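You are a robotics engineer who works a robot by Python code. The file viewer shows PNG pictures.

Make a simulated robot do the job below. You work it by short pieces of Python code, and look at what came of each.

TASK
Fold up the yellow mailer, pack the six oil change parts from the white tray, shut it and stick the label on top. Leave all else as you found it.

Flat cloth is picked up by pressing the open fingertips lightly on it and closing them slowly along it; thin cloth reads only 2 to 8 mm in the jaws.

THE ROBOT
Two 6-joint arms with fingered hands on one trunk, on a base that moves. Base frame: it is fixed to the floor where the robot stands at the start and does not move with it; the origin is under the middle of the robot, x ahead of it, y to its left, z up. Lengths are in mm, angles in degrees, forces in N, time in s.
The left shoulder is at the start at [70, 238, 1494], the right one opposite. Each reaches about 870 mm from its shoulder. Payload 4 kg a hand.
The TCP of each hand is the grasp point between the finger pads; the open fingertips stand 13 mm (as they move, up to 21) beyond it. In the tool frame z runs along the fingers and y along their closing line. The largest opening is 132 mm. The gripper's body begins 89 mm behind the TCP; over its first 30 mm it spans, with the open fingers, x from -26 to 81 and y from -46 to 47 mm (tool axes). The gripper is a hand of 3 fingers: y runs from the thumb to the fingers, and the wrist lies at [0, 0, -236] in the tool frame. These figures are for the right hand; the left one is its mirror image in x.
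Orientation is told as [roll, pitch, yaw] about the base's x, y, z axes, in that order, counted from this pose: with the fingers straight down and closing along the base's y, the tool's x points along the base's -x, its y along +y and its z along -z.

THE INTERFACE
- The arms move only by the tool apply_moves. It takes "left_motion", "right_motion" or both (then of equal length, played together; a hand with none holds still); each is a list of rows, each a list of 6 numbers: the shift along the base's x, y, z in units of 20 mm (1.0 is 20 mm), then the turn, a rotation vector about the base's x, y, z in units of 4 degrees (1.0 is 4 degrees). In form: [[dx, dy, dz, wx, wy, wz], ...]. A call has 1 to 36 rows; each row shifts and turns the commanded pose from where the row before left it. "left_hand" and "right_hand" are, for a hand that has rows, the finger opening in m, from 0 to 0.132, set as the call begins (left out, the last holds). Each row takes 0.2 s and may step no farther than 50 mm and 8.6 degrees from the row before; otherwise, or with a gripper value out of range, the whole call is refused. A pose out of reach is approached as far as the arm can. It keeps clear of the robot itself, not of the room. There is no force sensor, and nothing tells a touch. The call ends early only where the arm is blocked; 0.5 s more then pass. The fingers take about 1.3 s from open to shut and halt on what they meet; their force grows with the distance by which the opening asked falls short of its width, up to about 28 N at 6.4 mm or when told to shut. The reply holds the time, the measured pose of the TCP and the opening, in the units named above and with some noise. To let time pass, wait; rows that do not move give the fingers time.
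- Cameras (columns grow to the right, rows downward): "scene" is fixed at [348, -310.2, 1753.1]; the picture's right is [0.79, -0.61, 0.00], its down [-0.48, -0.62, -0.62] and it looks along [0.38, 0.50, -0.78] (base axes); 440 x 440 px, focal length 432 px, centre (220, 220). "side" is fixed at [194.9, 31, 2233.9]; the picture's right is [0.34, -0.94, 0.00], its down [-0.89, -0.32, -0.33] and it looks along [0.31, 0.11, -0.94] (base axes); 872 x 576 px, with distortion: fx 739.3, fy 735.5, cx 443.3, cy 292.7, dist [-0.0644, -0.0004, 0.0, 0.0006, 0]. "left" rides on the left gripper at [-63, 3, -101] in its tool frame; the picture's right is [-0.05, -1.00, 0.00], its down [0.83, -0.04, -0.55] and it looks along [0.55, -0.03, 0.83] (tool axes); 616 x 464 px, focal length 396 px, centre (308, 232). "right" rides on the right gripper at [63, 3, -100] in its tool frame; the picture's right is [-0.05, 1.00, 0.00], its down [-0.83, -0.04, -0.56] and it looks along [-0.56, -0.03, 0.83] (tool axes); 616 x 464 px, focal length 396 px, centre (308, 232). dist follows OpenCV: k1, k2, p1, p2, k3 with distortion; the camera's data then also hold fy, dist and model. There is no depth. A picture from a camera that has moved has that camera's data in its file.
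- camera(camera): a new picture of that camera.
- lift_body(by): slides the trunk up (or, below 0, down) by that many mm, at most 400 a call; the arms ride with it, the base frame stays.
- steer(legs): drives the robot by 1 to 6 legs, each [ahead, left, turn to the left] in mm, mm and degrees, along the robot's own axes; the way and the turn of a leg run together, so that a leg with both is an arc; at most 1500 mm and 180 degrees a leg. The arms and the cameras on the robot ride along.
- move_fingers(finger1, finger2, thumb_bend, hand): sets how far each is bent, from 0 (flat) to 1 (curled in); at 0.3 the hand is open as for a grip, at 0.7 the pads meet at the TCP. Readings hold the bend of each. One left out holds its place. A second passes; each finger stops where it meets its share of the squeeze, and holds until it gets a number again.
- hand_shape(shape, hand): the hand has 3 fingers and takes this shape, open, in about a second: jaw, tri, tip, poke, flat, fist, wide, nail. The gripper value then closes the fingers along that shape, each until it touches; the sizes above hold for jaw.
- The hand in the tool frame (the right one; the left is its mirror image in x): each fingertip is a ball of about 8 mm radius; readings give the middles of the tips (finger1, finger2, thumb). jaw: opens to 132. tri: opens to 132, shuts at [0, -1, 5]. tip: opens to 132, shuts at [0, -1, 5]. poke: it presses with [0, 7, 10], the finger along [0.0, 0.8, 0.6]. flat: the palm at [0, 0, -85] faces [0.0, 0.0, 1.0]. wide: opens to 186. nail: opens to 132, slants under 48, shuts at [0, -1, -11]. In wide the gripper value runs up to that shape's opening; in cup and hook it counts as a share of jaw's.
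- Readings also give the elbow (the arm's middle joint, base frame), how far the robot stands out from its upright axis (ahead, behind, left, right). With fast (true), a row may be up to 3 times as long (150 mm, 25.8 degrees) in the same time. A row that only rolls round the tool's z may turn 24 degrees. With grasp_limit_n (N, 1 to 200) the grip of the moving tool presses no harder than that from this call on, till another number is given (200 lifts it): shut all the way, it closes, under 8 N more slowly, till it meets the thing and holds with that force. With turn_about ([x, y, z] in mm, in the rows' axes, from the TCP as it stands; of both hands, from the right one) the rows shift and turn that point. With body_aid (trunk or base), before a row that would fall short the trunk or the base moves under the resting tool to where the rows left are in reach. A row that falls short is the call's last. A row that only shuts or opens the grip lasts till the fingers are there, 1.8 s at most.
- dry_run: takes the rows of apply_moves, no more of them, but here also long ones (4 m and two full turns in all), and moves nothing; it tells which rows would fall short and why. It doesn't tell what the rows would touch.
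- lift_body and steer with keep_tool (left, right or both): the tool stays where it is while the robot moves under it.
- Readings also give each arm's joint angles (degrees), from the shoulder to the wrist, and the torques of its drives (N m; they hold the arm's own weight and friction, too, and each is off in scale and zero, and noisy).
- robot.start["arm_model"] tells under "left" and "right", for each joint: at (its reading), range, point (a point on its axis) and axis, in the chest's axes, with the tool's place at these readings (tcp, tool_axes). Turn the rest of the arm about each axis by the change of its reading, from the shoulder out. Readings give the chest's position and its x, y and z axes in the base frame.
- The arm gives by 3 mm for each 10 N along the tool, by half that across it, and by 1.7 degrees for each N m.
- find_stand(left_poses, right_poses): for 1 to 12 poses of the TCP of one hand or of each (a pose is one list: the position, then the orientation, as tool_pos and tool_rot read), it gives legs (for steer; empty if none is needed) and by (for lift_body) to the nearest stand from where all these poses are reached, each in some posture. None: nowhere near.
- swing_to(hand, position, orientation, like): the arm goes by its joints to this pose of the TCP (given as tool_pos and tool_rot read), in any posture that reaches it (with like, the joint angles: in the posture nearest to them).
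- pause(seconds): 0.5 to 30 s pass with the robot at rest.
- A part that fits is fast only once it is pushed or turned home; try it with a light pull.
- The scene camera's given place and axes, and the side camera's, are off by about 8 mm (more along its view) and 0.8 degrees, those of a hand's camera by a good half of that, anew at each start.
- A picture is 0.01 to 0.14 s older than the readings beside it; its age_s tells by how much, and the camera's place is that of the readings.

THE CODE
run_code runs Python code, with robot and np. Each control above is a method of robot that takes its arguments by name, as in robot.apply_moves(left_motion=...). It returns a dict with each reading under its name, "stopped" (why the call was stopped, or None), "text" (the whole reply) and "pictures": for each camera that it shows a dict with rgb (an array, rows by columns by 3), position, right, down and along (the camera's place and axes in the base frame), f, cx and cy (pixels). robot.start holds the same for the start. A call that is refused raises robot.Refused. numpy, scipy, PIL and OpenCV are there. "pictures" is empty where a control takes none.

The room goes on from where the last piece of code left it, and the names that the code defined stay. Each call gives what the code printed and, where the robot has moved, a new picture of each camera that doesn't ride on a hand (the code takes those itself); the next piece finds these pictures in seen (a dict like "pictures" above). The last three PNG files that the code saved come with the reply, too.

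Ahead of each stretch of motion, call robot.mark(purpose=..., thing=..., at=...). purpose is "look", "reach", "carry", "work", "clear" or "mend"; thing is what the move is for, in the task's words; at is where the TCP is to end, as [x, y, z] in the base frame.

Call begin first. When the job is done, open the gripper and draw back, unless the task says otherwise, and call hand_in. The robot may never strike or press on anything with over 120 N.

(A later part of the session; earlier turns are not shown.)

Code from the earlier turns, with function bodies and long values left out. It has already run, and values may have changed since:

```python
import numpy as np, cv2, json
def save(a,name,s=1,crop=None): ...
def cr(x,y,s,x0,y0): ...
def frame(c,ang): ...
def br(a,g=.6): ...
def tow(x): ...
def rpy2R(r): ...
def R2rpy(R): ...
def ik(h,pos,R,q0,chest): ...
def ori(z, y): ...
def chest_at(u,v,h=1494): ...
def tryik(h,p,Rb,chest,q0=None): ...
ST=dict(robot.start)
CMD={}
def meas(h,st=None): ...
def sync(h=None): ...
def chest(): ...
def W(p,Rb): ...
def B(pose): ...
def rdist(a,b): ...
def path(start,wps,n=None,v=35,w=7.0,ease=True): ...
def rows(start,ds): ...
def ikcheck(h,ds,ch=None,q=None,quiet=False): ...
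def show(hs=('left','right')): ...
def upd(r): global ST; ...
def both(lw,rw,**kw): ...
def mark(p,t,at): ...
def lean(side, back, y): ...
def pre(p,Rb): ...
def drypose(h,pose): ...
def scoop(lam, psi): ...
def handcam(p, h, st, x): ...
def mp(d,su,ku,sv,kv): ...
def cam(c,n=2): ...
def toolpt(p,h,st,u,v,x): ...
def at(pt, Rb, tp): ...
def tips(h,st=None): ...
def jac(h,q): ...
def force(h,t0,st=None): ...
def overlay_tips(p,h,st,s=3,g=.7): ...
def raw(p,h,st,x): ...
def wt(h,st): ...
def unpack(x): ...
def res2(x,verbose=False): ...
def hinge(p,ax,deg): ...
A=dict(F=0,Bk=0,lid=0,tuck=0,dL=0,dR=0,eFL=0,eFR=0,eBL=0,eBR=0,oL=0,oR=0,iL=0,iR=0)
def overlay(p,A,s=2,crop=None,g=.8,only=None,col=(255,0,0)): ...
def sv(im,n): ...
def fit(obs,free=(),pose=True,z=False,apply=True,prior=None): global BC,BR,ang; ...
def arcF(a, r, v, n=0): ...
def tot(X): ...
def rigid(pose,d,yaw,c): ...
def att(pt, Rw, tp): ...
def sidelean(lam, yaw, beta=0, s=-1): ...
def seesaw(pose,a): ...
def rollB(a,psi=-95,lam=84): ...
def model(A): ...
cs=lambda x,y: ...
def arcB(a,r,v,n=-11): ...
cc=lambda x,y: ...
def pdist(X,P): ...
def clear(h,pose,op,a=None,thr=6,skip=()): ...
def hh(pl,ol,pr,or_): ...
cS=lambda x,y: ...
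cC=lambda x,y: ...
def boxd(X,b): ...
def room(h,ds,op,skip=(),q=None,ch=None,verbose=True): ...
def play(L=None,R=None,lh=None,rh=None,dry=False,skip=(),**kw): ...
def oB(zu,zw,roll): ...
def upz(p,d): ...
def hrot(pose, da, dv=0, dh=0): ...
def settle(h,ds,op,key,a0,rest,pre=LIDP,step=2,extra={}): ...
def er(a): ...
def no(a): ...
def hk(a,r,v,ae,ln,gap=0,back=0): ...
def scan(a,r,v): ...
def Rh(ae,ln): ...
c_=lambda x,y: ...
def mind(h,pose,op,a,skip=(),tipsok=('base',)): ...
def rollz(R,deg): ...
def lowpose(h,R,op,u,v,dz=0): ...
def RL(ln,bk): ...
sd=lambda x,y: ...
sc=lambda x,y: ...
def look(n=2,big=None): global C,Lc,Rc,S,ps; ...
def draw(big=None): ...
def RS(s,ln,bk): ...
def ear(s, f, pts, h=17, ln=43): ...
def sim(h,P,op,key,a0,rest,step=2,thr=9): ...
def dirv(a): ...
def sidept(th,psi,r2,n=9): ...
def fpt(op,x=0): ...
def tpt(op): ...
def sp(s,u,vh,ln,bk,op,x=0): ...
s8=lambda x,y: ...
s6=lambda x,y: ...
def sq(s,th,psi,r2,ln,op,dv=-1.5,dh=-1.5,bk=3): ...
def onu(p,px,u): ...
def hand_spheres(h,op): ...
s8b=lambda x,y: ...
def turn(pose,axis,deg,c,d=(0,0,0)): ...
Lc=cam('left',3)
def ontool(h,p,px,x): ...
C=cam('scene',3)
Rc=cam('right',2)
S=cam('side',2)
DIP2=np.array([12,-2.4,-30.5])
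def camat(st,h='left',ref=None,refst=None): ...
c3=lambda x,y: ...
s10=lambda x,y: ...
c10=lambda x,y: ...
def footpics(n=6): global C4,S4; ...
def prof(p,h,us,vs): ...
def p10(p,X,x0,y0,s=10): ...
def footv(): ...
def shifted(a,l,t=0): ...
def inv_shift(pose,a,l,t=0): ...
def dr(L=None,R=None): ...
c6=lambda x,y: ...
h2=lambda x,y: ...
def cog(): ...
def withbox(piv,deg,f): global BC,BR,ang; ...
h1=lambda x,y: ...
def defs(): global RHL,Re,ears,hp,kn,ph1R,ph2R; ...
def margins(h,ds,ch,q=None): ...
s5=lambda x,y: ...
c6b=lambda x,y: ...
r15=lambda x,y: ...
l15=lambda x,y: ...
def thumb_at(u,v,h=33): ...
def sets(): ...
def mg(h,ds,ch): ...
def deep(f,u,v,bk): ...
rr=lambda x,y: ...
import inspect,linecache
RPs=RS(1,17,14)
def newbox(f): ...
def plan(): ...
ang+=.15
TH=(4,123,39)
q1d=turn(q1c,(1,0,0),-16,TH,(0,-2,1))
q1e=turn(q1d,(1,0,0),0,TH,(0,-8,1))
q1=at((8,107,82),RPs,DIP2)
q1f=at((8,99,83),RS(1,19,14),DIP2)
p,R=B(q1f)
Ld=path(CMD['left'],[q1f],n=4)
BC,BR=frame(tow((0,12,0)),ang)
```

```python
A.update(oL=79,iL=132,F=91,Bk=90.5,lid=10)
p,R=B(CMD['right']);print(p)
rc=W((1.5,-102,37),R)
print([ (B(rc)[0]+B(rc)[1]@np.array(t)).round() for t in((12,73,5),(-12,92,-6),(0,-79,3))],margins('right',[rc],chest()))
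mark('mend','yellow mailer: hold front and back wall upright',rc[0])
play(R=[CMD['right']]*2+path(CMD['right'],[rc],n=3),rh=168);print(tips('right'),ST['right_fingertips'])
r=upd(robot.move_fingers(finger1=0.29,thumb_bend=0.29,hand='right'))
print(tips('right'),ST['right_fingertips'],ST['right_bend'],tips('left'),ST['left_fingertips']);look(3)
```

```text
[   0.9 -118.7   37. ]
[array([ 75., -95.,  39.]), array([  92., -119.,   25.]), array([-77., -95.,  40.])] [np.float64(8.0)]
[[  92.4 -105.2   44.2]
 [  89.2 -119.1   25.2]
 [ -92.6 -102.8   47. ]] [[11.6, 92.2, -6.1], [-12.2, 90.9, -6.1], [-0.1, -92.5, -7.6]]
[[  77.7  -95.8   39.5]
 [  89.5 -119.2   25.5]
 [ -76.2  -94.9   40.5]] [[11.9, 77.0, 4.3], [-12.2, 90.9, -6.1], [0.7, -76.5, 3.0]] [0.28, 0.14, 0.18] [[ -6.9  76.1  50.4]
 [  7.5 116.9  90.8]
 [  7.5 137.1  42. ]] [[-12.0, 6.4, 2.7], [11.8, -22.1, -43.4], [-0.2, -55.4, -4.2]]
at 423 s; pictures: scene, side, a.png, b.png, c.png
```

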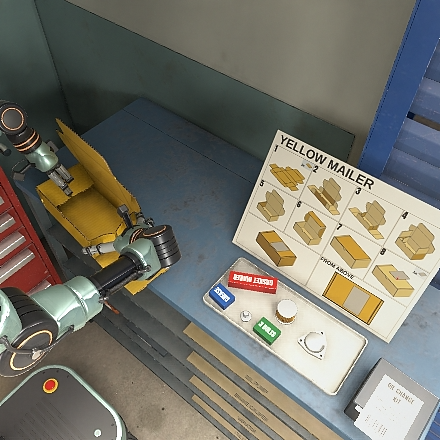

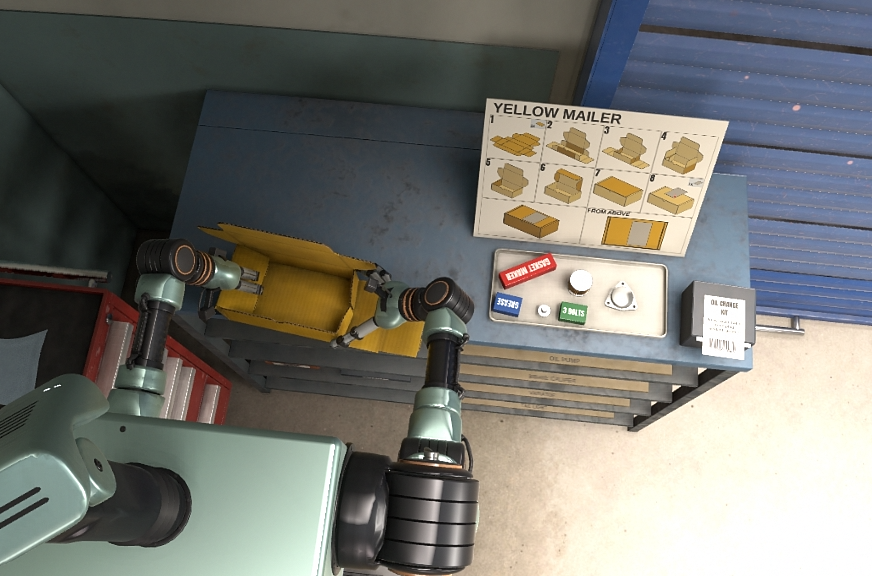

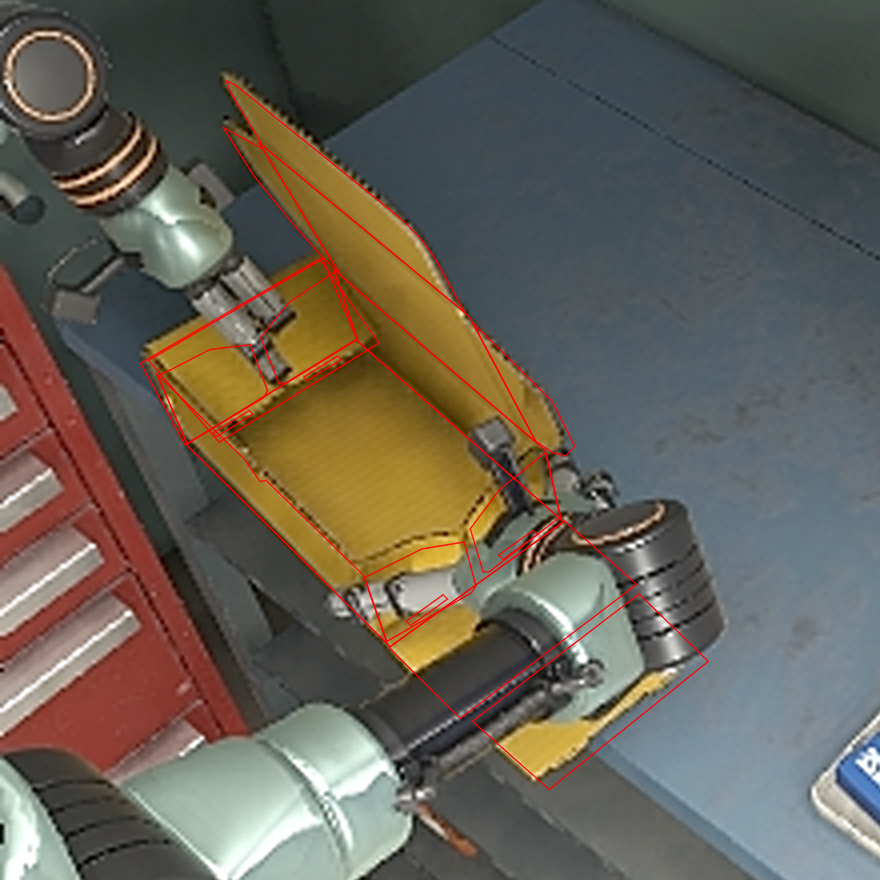

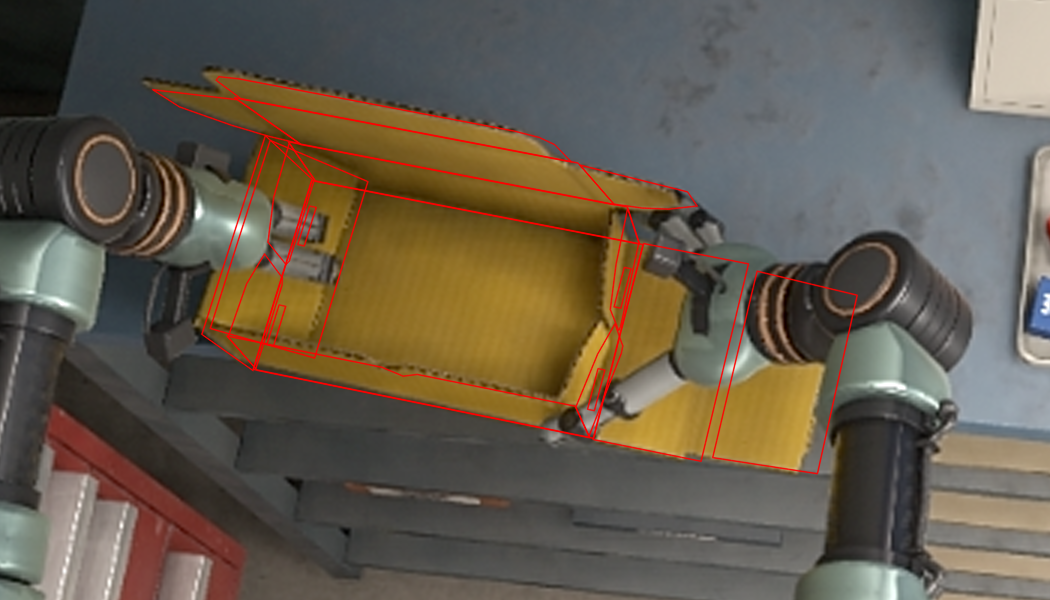

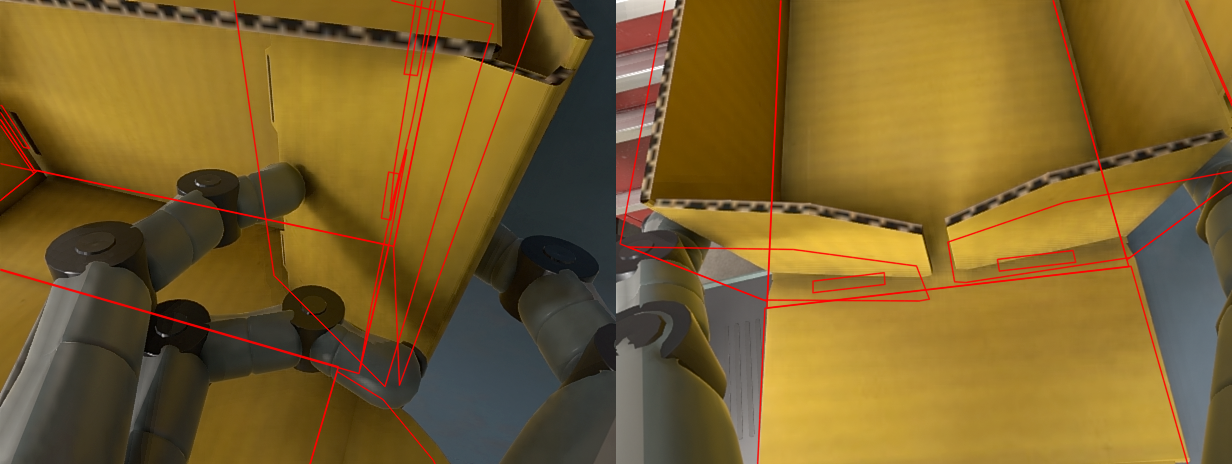

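```python
look(4)
save(br(C['rgb'],.75),'a.png',6,(25,130,185,280));save(br(S['rgb'],.75),'b.png',4,(190,215,450,365));save(np.hstack([br(Lc['rgb'],.8),br(Rc['rgb'],.8)]),'c.png',1)
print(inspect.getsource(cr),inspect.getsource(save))
```

```text
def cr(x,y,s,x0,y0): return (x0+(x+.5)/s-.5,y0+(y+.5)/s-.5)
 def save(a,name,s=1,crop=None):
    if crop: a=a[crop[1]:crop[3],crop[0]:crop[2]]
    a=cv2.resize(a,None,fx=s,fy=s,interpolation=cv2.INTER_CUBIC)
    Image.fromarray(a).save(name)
at 423 s; pictures: a.png, b.png, c.png
```

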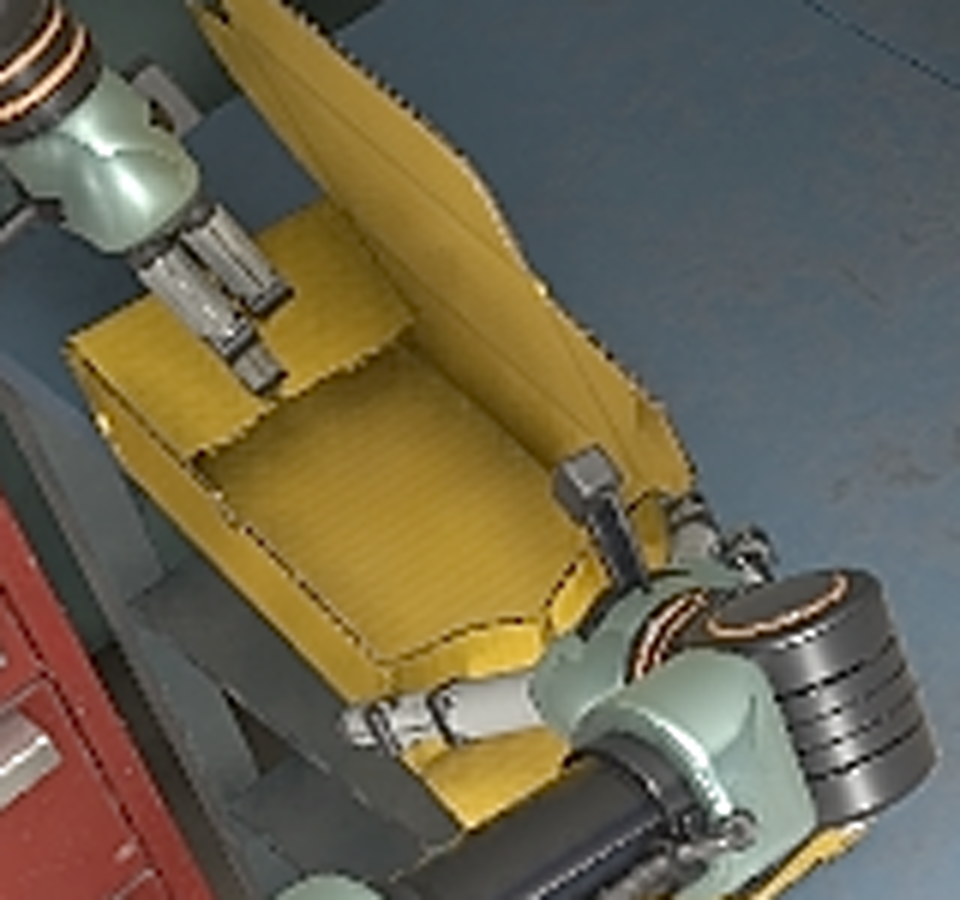

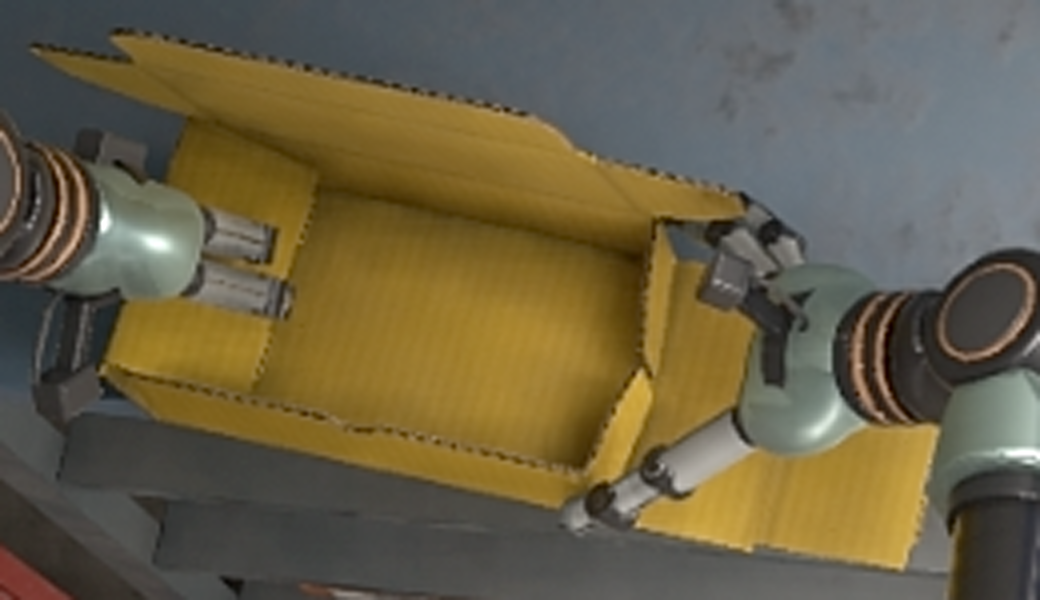

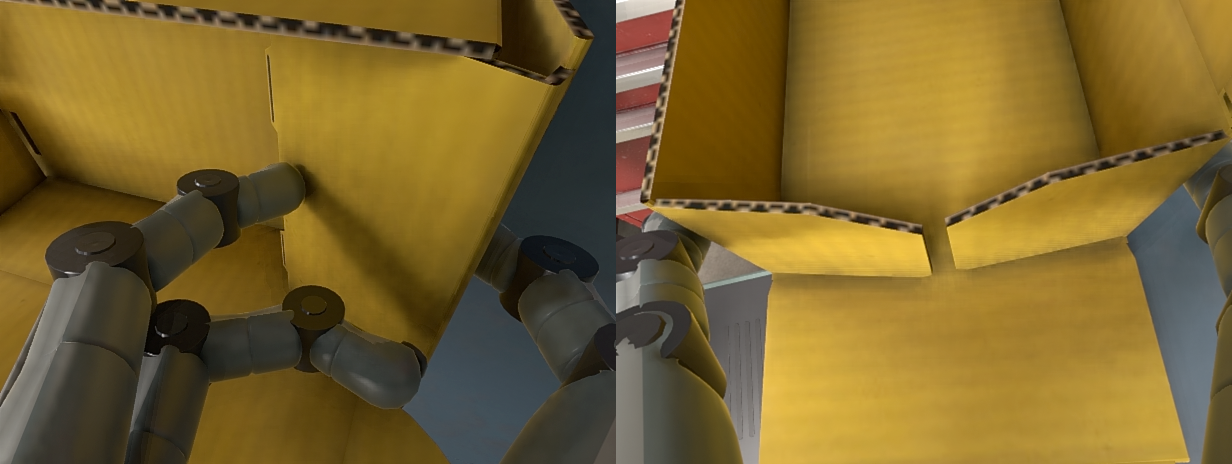

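```python
c6=lambda x,y:cr(x,y,6,25,130);s4=lambda x,y:cr(x,y,4,190,215)
obs=[(S,'iR',(-60.6,-254),s4(903,568)),(S,'oR',(-67.5,-182.9),s4(752,549)),(S,'F',(-136.2,-110.3),s4(583,473)),(S,'Bk',(136.2,-110.3),s4(657,219)),(S,'oL',(-67.5,182.9),s4(102,369)),(S,'base',(-66.7,112.8),s4(156,418)),(S,'dL',(237.6,162),s4(32,47)),(S,'iL',(60.6,254),s4(320,172)),
(C,'oL',(-67.5,182.9),c6(66,348)),(C,'F',(-136.2,-110.3),c6(380,662)),(C,'iL',(60.6,254),c6(414,322)),(C,'iL',(-60.6,254),c6(192,459)),(C,'base',(-66.7,112.8),c6(128,470)),
(Rc,'base',(-66.7,-112.8),rr(772,278)),(Rc,'base',(66.7,-112.8),rr(1128,240)),(Rc,'F',(-136.2,-110.3),rr(646,204)),(Rc,'Bk',(136.2,-110.3),rr(1224,133)),(Rc,'eFR',(-117.7,-172.4),rr(922,229)),(Rc,'eBR',(117.7,-172.4),rr(947,219))]
fit(obs,free=('F','Bk','lid','oL','iL','eFR','eBR','roll','dz'))
print(tips('left'),tips('right'),tot(BC));M,_=model(A);print(M['base'].round(),M['oL'].round(),M['iL'].round());draw()
```

```text
iR (-60.6, -254) [-0.3 -0.9]; oR (-67.5, -182.9) [ 0.1 -0.6]; F (-136.2, -110.3) [0.8 0.4]; Bk (136.2, -110.3) [ 0.  -0.5]; oL (-67.5, 182.9) [0.  0.3]; base (-66.7, 112.8) [ 0.3 -0.7]; dL (237.6, 162) [-0.8 -0.2]; iL (60.6, 254) [-0.1 -0.7]; oL (-67.5, 182.9) [-0.  0.]; F (-136.2, -110.3) [0.8 1.2]; iL (60.6, 254) [ 0.8 -0.2]; iL (-60.6, 254) [-2.2  1.3]; base (-66.7, 112.8) [-0.4 -1.1]; base (-66.7, -112.8) [8.  0.1]; base (66.7, -112.8) [-0.9  0.6]; F (-136.2, -110.3) [-0.  -0.2]; Bk (136.2, -110.3) [ 0.4 -0.2]; eFR (-117.7, -172.4) [0. 0.]; eBR (117.7, -172.4) [-1.7  0.1]; 
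shift [ 4.7 11.  -0.6 -0. ] {'F': 89.7, 'Bk': 94.5, 'lid': 4.7, 'oL': 83.9, 'iL': 129.6, 'eFR': 83.3, 'eBR': 87.0, 'roll': 1.1, 'dz': -1.0}
[[-12.2  65.   50.4]
 [  1.7 106.   90.8]
 [  1.5 126.2  42. ]] [[  74.2 -106.    39.5]
 [  86.2 -129.3   25.5]
 [ -79.8 -106.7   40.5]] [-123.6   51.    -0. ]
[[ -67. -113.   -3.]
 [  67. -113.   -3.]
 [  67.  113.    1.]
 [ -67.  113.    1.]] [[-68. 113.   1.]
 [-68. 119.  71.]
 [ 68. 119.  71.]
 [ 68. 113.   1.]] [[-64. 113.  74.]
 [-61.  58.  36.]
 [ 61.  58.  36.]
 [ 64. 113.  74.]]
at 423 s; pictures: a.png, b.png, c.png
```

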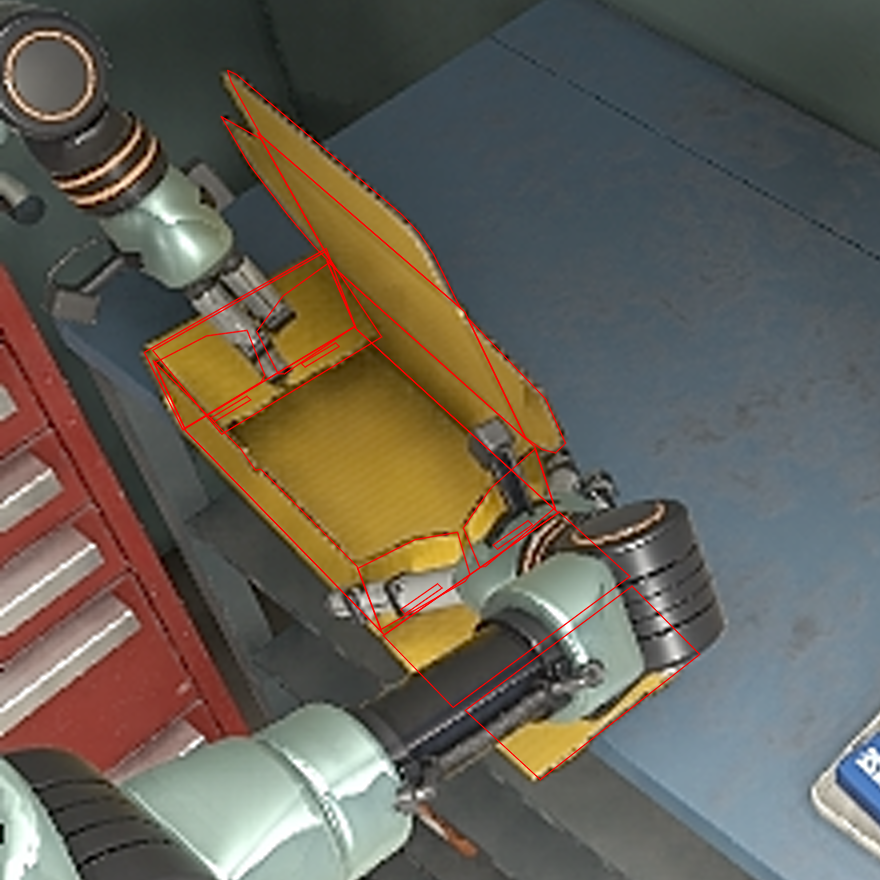

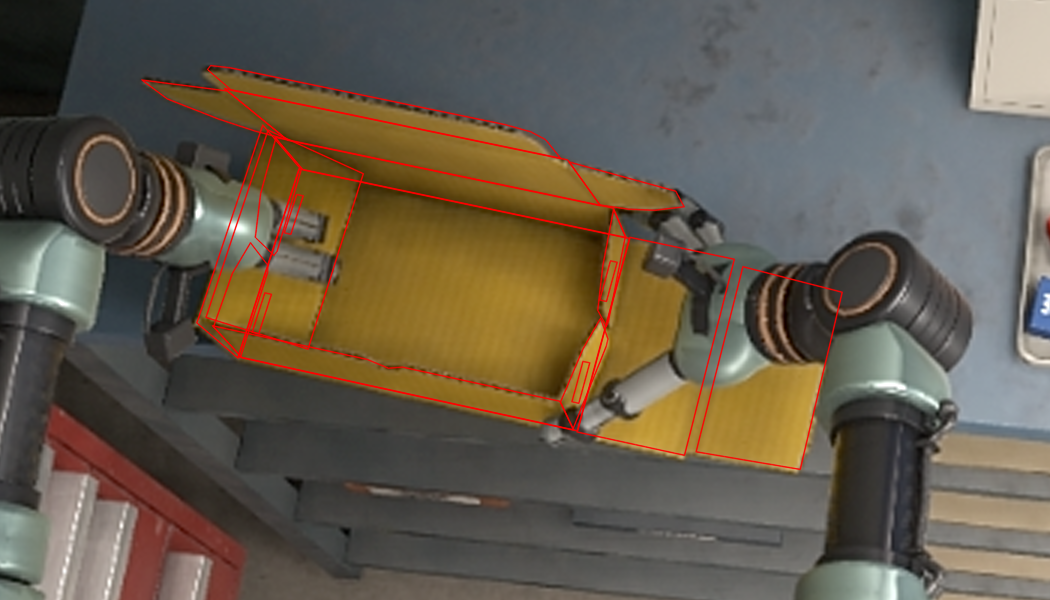

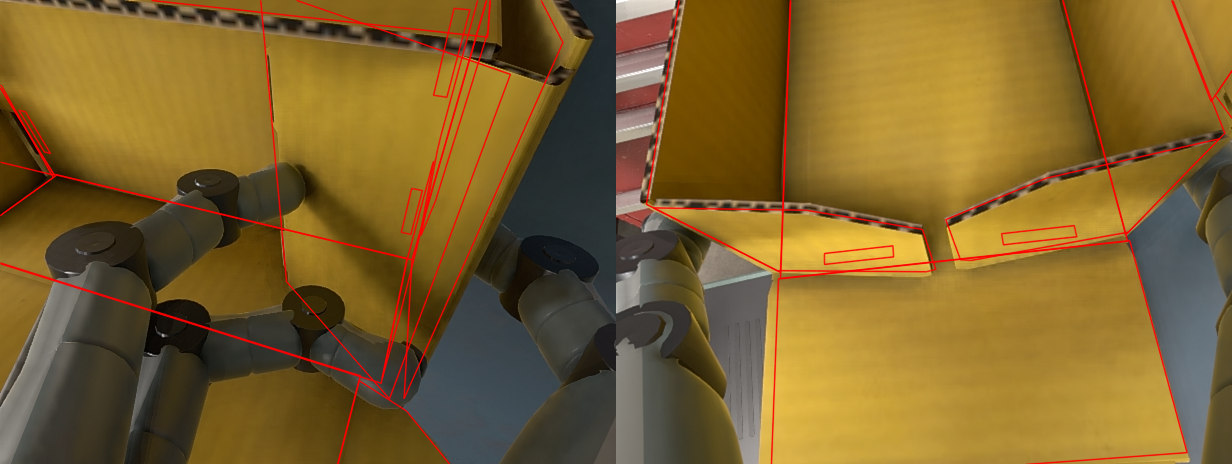

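```python
A.update(roll=0,dz=0,F=91,Bk=92,lid=8)
BC,BR=frame(tow((-1.5,0,0)),ang)
T_=tips('left')[2];print(T_)
l1=turn(CMD['left'],(1,0,0),6,T_,(0,-7,0))
print(margins('left',[l1],chest()))
Ld=path(CMD['left'],[l1],n=4)
if play(L=Ld,dry=True):
    mark('mend','left inner wall of the mailer',l1[0])
    play(L=Ld);show();print(tips('left'),ST['left_fingertips'],ST['left_bend'],tips('right'),ST['right_fingertips']);look(3)
```

```text
[  3.  126.2  42. ]
[np.float64(1.6)]
left room {}
left rows 4 ik err 0.0 margin 2 maxstep 4 end q [   2.   -8.    0.   89.    5.  -79. -100.] []
every row is in reach

left box pos [-0.2 66.1 50.8] meas-cmd [0.5 0.7 5. ] rot dev [-0.5 -0.2  0.1] w 48.5 fingers q [1.6, -7.4, 0.0, 90.6, 5.4, -79.7, -99.8] tq [2.16, -2.46, -0.06, 1.96, 0.06, -0.71, -0.27]
right box pos [  -2.2 -112.4   37.1] meas-cmd [-1.8  0.6  0.1] rot dev [-0.3 -0.   0. ] w 138.7 fingers q [6.9, -1.4, 0.0, 66.2, 54.7, -74.3, -5.5] tq [8.26, -1.07, -0.19, 5.27, 0.51, -0.01, -0.01]
[[-12.5  62.6  48.5]
 [  2.1  95.9  91. ]
 [  1.8 126.4  44.2]] [[-12.4, 3.7, 0.0], [11.8, -22.1, -43.4], [-0.3, -60.5, -4.8]] [0.73, 1.0, 0.42] [[  74.3 -105.9   39.3]
 [  87.5 -128.5   25.5]
 [ -78.5 -106.2   40.5]] [[11.2, 75.9, 3.9], [-12.2, 90.9, -6.1], [0.7, -76.5, 3.0]]
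at 424 s; pictures: scene, side, a.png, b.png, c.png
```

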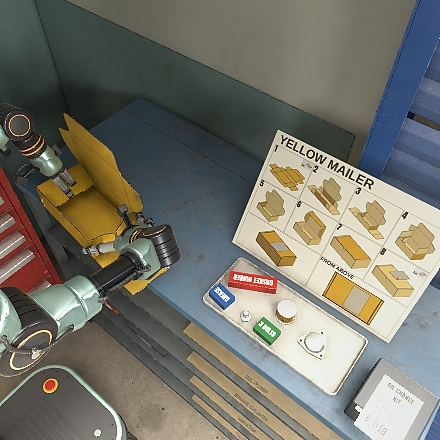

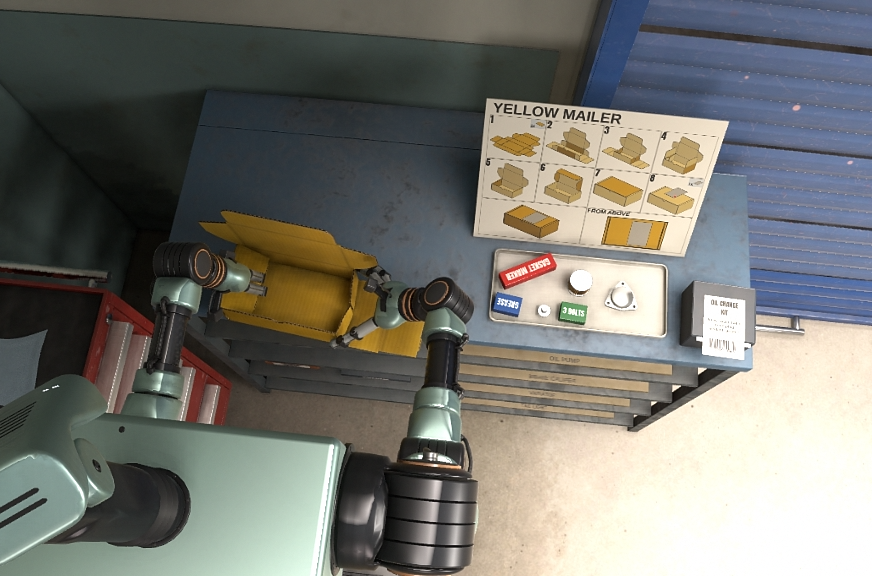

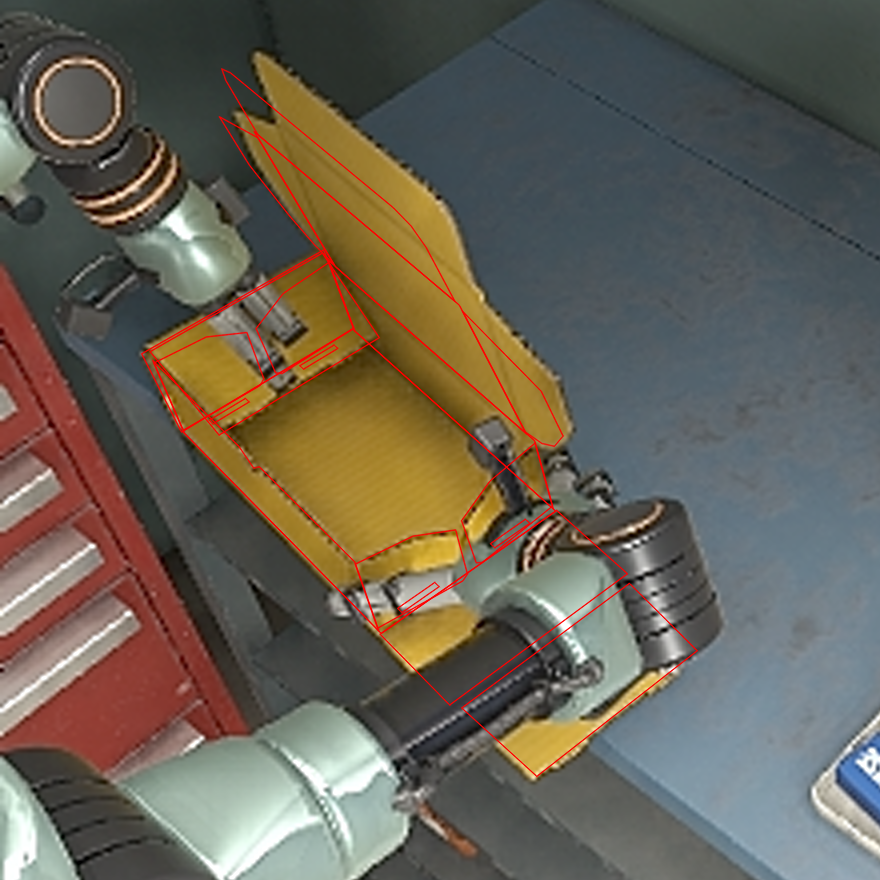

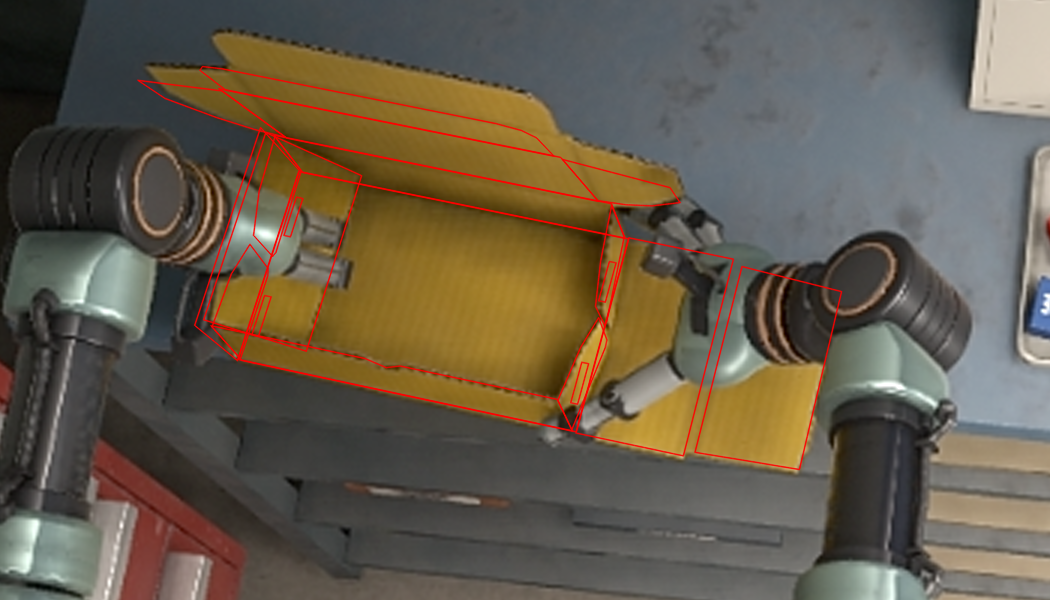

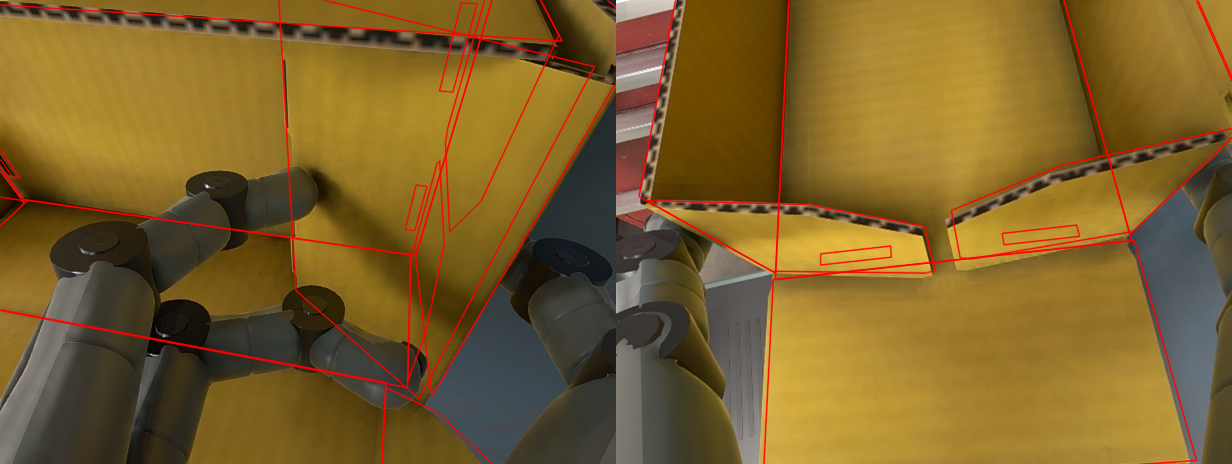

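```python
rd=turn(CMD['right'],(0,0,1),0,(0,0,0),(1.5,12,0))
play(R=path(CMD['right'],[rd],n=3));print(tips('right'),ST['right_fingertips'])
r=upd(robot.move_fingers(finger1=0.3,hand='left'));print(tips('left'),ST['left_fingertips'],tips('right'),ST['right_fingertips'])
A.update(oL=80,iL=110);look(3)
```

```text
[[  77.3  -96.3   38.1]
 [  89.5 -119.4   23.5]
 [ -79.7  -98.2   39. ]] [[12.3, 76.9, 3.9], [-12.2, 90.9, -6.1], [0.4, -79.7, 2.1]]
[[-16.1   2.6  46.7]
 [  0.7  96.   86.3]
 [  1.1 129.4  40.1]] [[-12.3, 63.7, 7.8], [11.8, -22.1, -43.4], [0.2, -63.1, -5.5]] [[  75.6  -93.8   37.2]
 [  89.8 -118.1   23.8]
 [ -79.4  -96.8   39.7]] [[11.8, 74.9, 5.6], [-12.2, 90.9, -6.1], [0.4, -79.7, 2.1]]
at 426 s; pictures: scene, side, a.png, b.png, c.png
```

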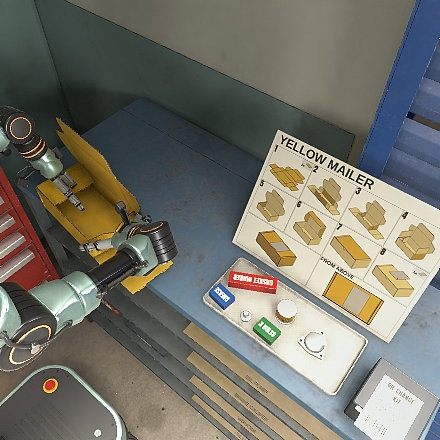

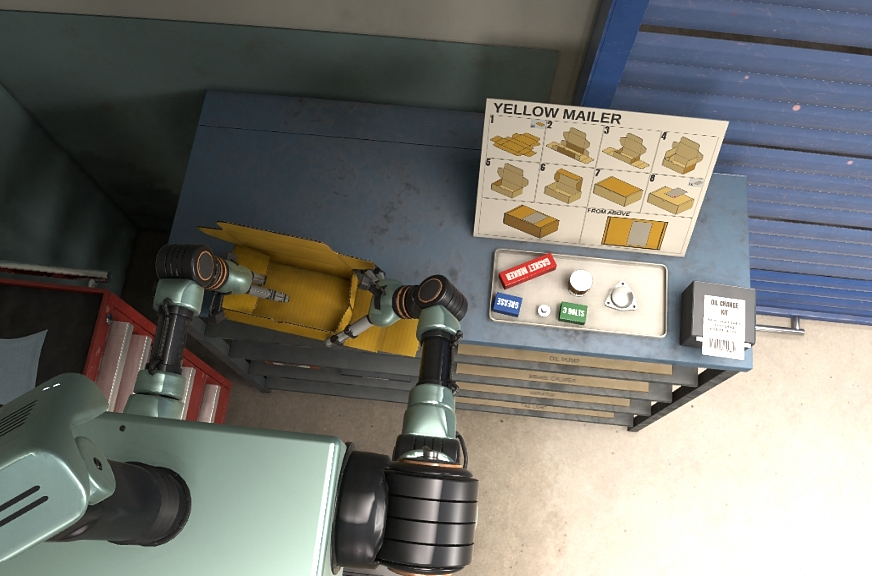

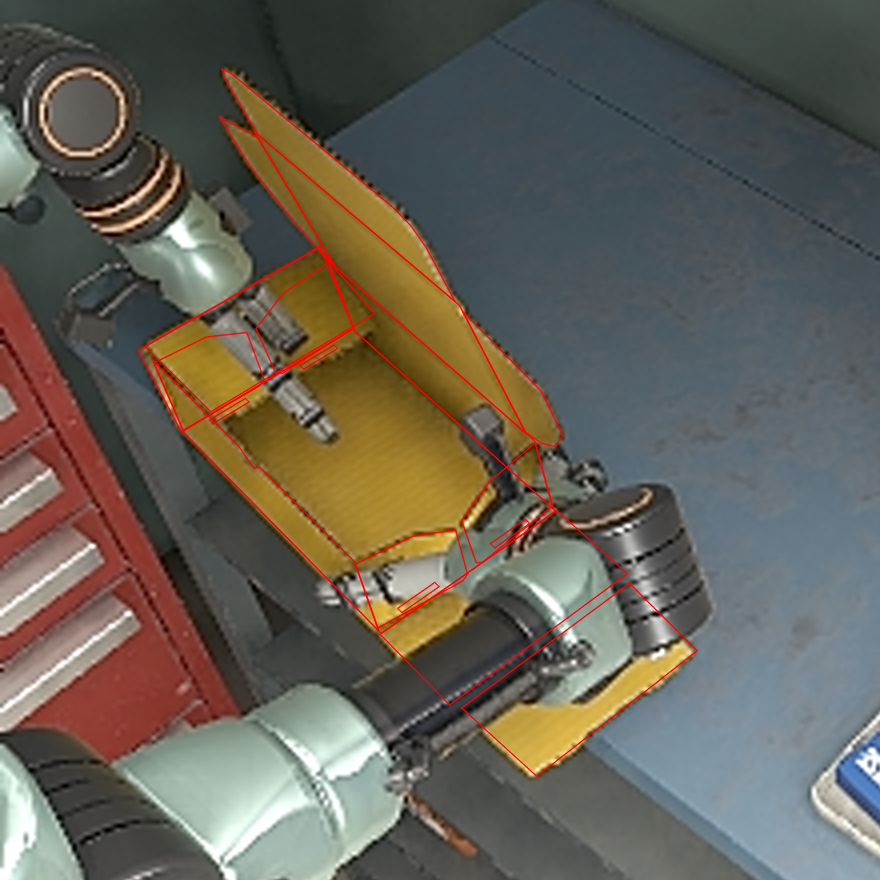

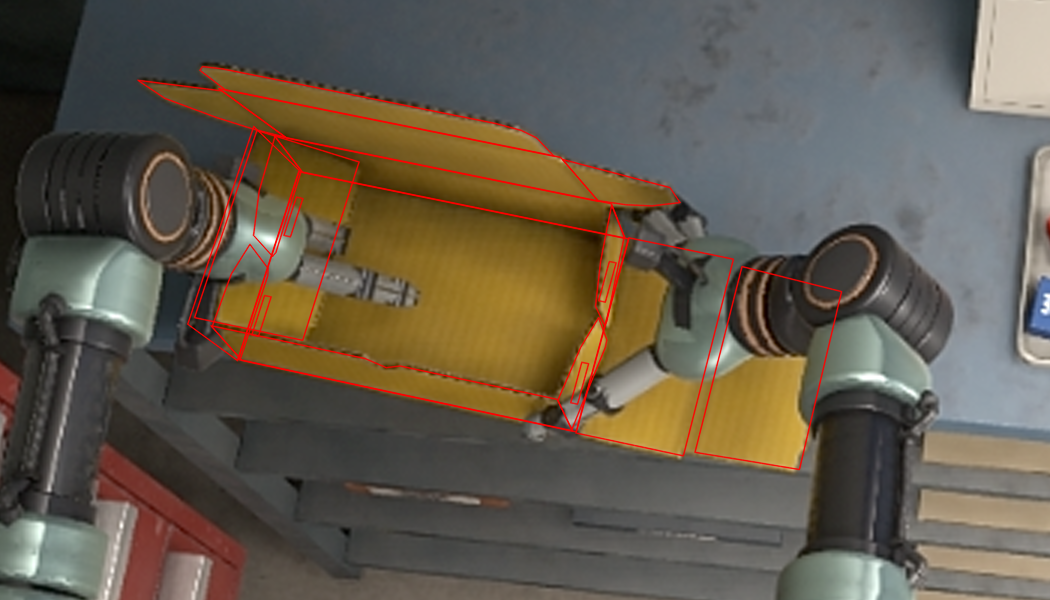

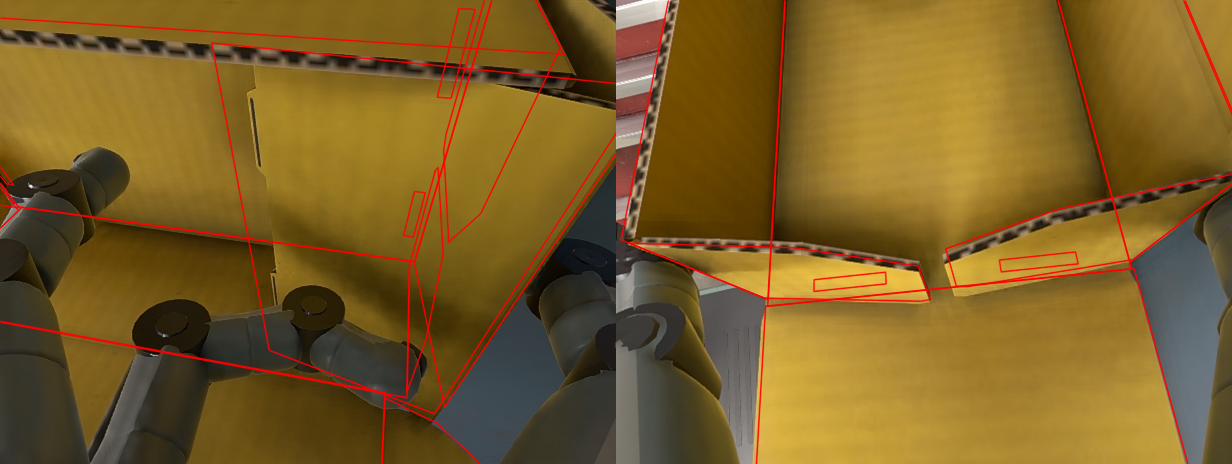

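```python
TT=(0,-19,3.6);FK=lambda v,h,ln,u=6:at((u,v,h),RS(1,ln,14),TT)
la=at((4,150,46),RS(1,16,14),(0,-63,-5.5));lb=at((4,186,66),RS(1,22,14),(0,-63,-5.5));F0=FK(168,98,27)
Ld=path(CMD['left'],[la,lb,F0],v=22)
for d in Ld:
    p,R=B(d);print([(p+R@np.array(t)).round()[1:] for t in((0,-63,-5.5),DIP2,(-12,76,5))])
A.update(oL=50,iL=110);print(clear('left',F0,20,thr=10))
if play(L=Ld,dry=True):
    mark('mend','left inner wall of the mailer',F0[0])
    play(L=Ld[:-2]);play(L=Ld[-2:]+[F0]*3,lh=20);print(ST['left_fingertips'])
    r=upd(robot.move_fingers(finger1=0.27,finger2=1.0,hand='left'))
    print(tips('left'),ST['left_fingertips'],tips('right'),ST['right_fingertips']);look(3)
```

```text
[array([138.,  43.]), array([84., 82.]), array([-0., 59.])]
[array([156.,  49.]), array([105.,  92.]), array([20., 75.])]
[array([173.,  59.]), array([124., 104.]), array([38., 91.])]
[array([189.,  69.]), array([143., 116.]), array([ 57., 107.])]
[array([204.,  81.]), array([160., 131.]), array([ 74., 126.])]
[array([211.,  87.]), array([168., 138.]), array([ 82., 135.])]
[]
left room {}
left rows 6 ik err 0.0 margin 5 maxstep 9 end q [   7.   16.    0.   90.   44.  -86. -100.] []
every row is in reach

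[[-12.1, 26.6, 5.3], [12.6, 17.9, 4.8], [-0.1, -31.0, 3.6]]
[[-14.5  88.8 132. ]
 [ 13.3 177.4 120. ]
 [  7.4 169.   98.1]] [[-12.4, 69.2, 6.0], [11.9, -18.3, -17.1], [0.8, -19.6, 4.4]] [[  76.8  -92.8   39.3]
 [  90.1 -116.4   25.1]
 [ -76.7  -94.7   39. ]] [[12.2, 75.7, 4.5], [-12.2, 90.9, -6.1], [-0.7, -77.2, 3.0]]
at 431 s; pictures: scene, side, a.png, b.png, c.png
```

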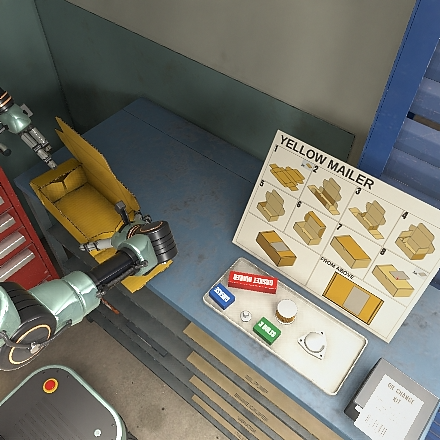

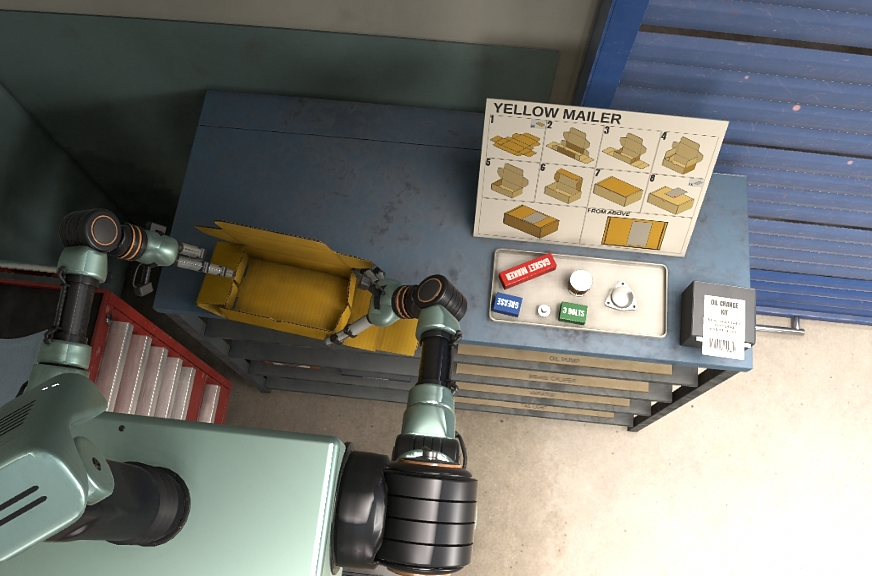

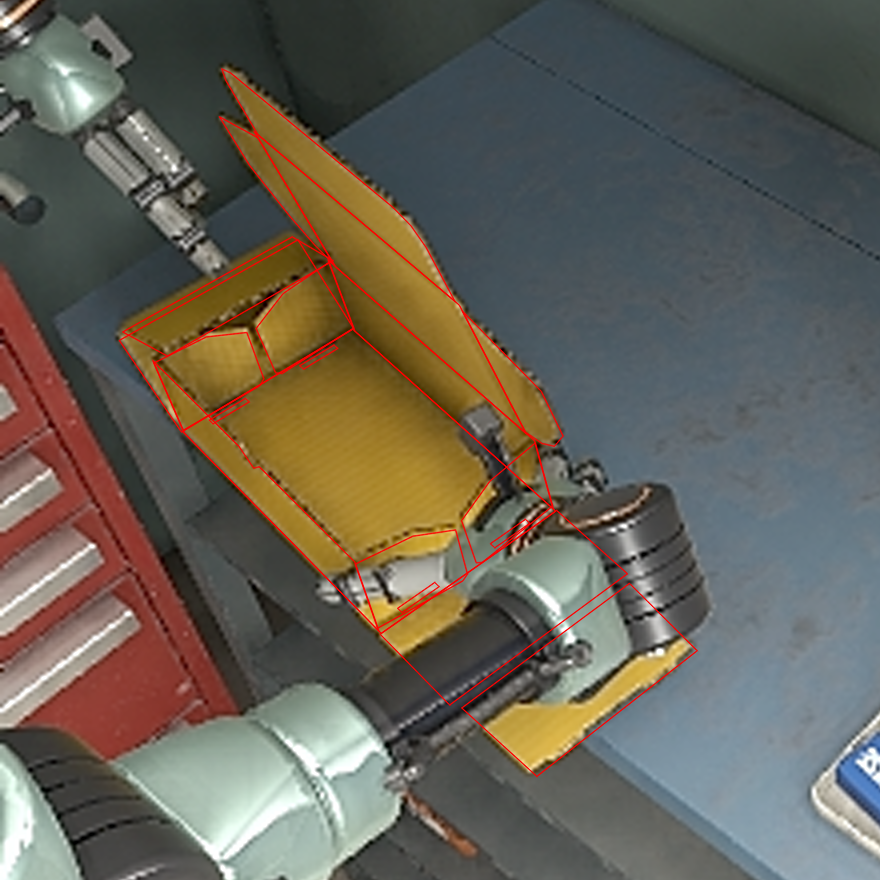

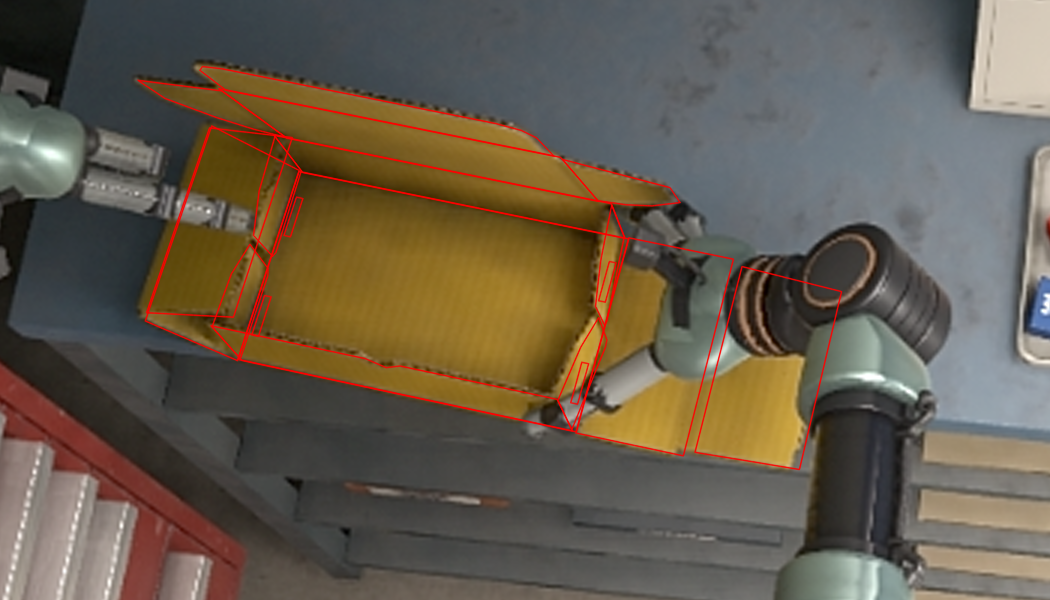

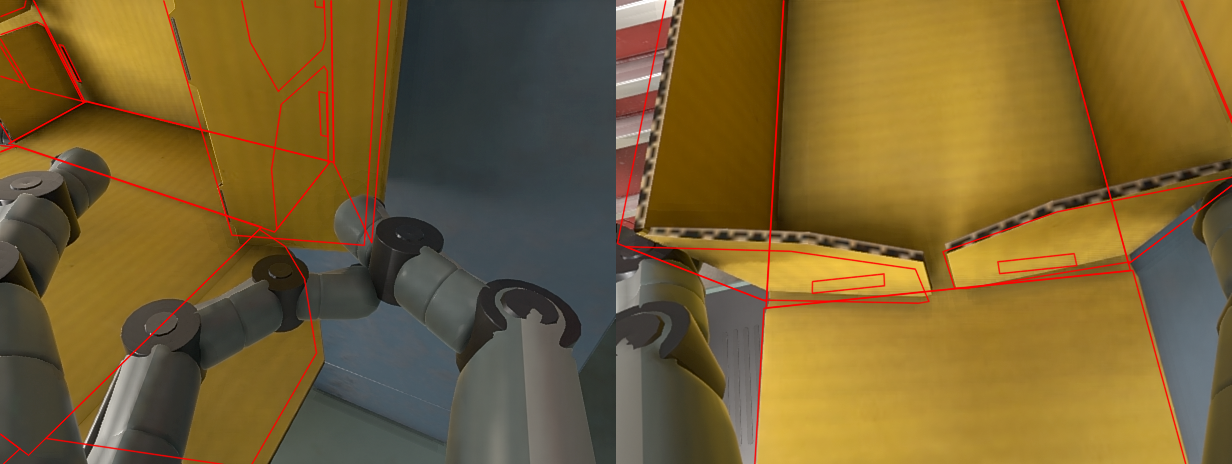

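```python
look(6)
save(br(S['rgb'],.7),'a.png',9,(190,225,290,335));save(br(S['rgb'],.7),'b.png',9,(310,240,410,350));save(br(Rc['rgb'],.8),'c.png',2)
```

```text
at 431 s; pictures: a.png, b.png, c.png
```

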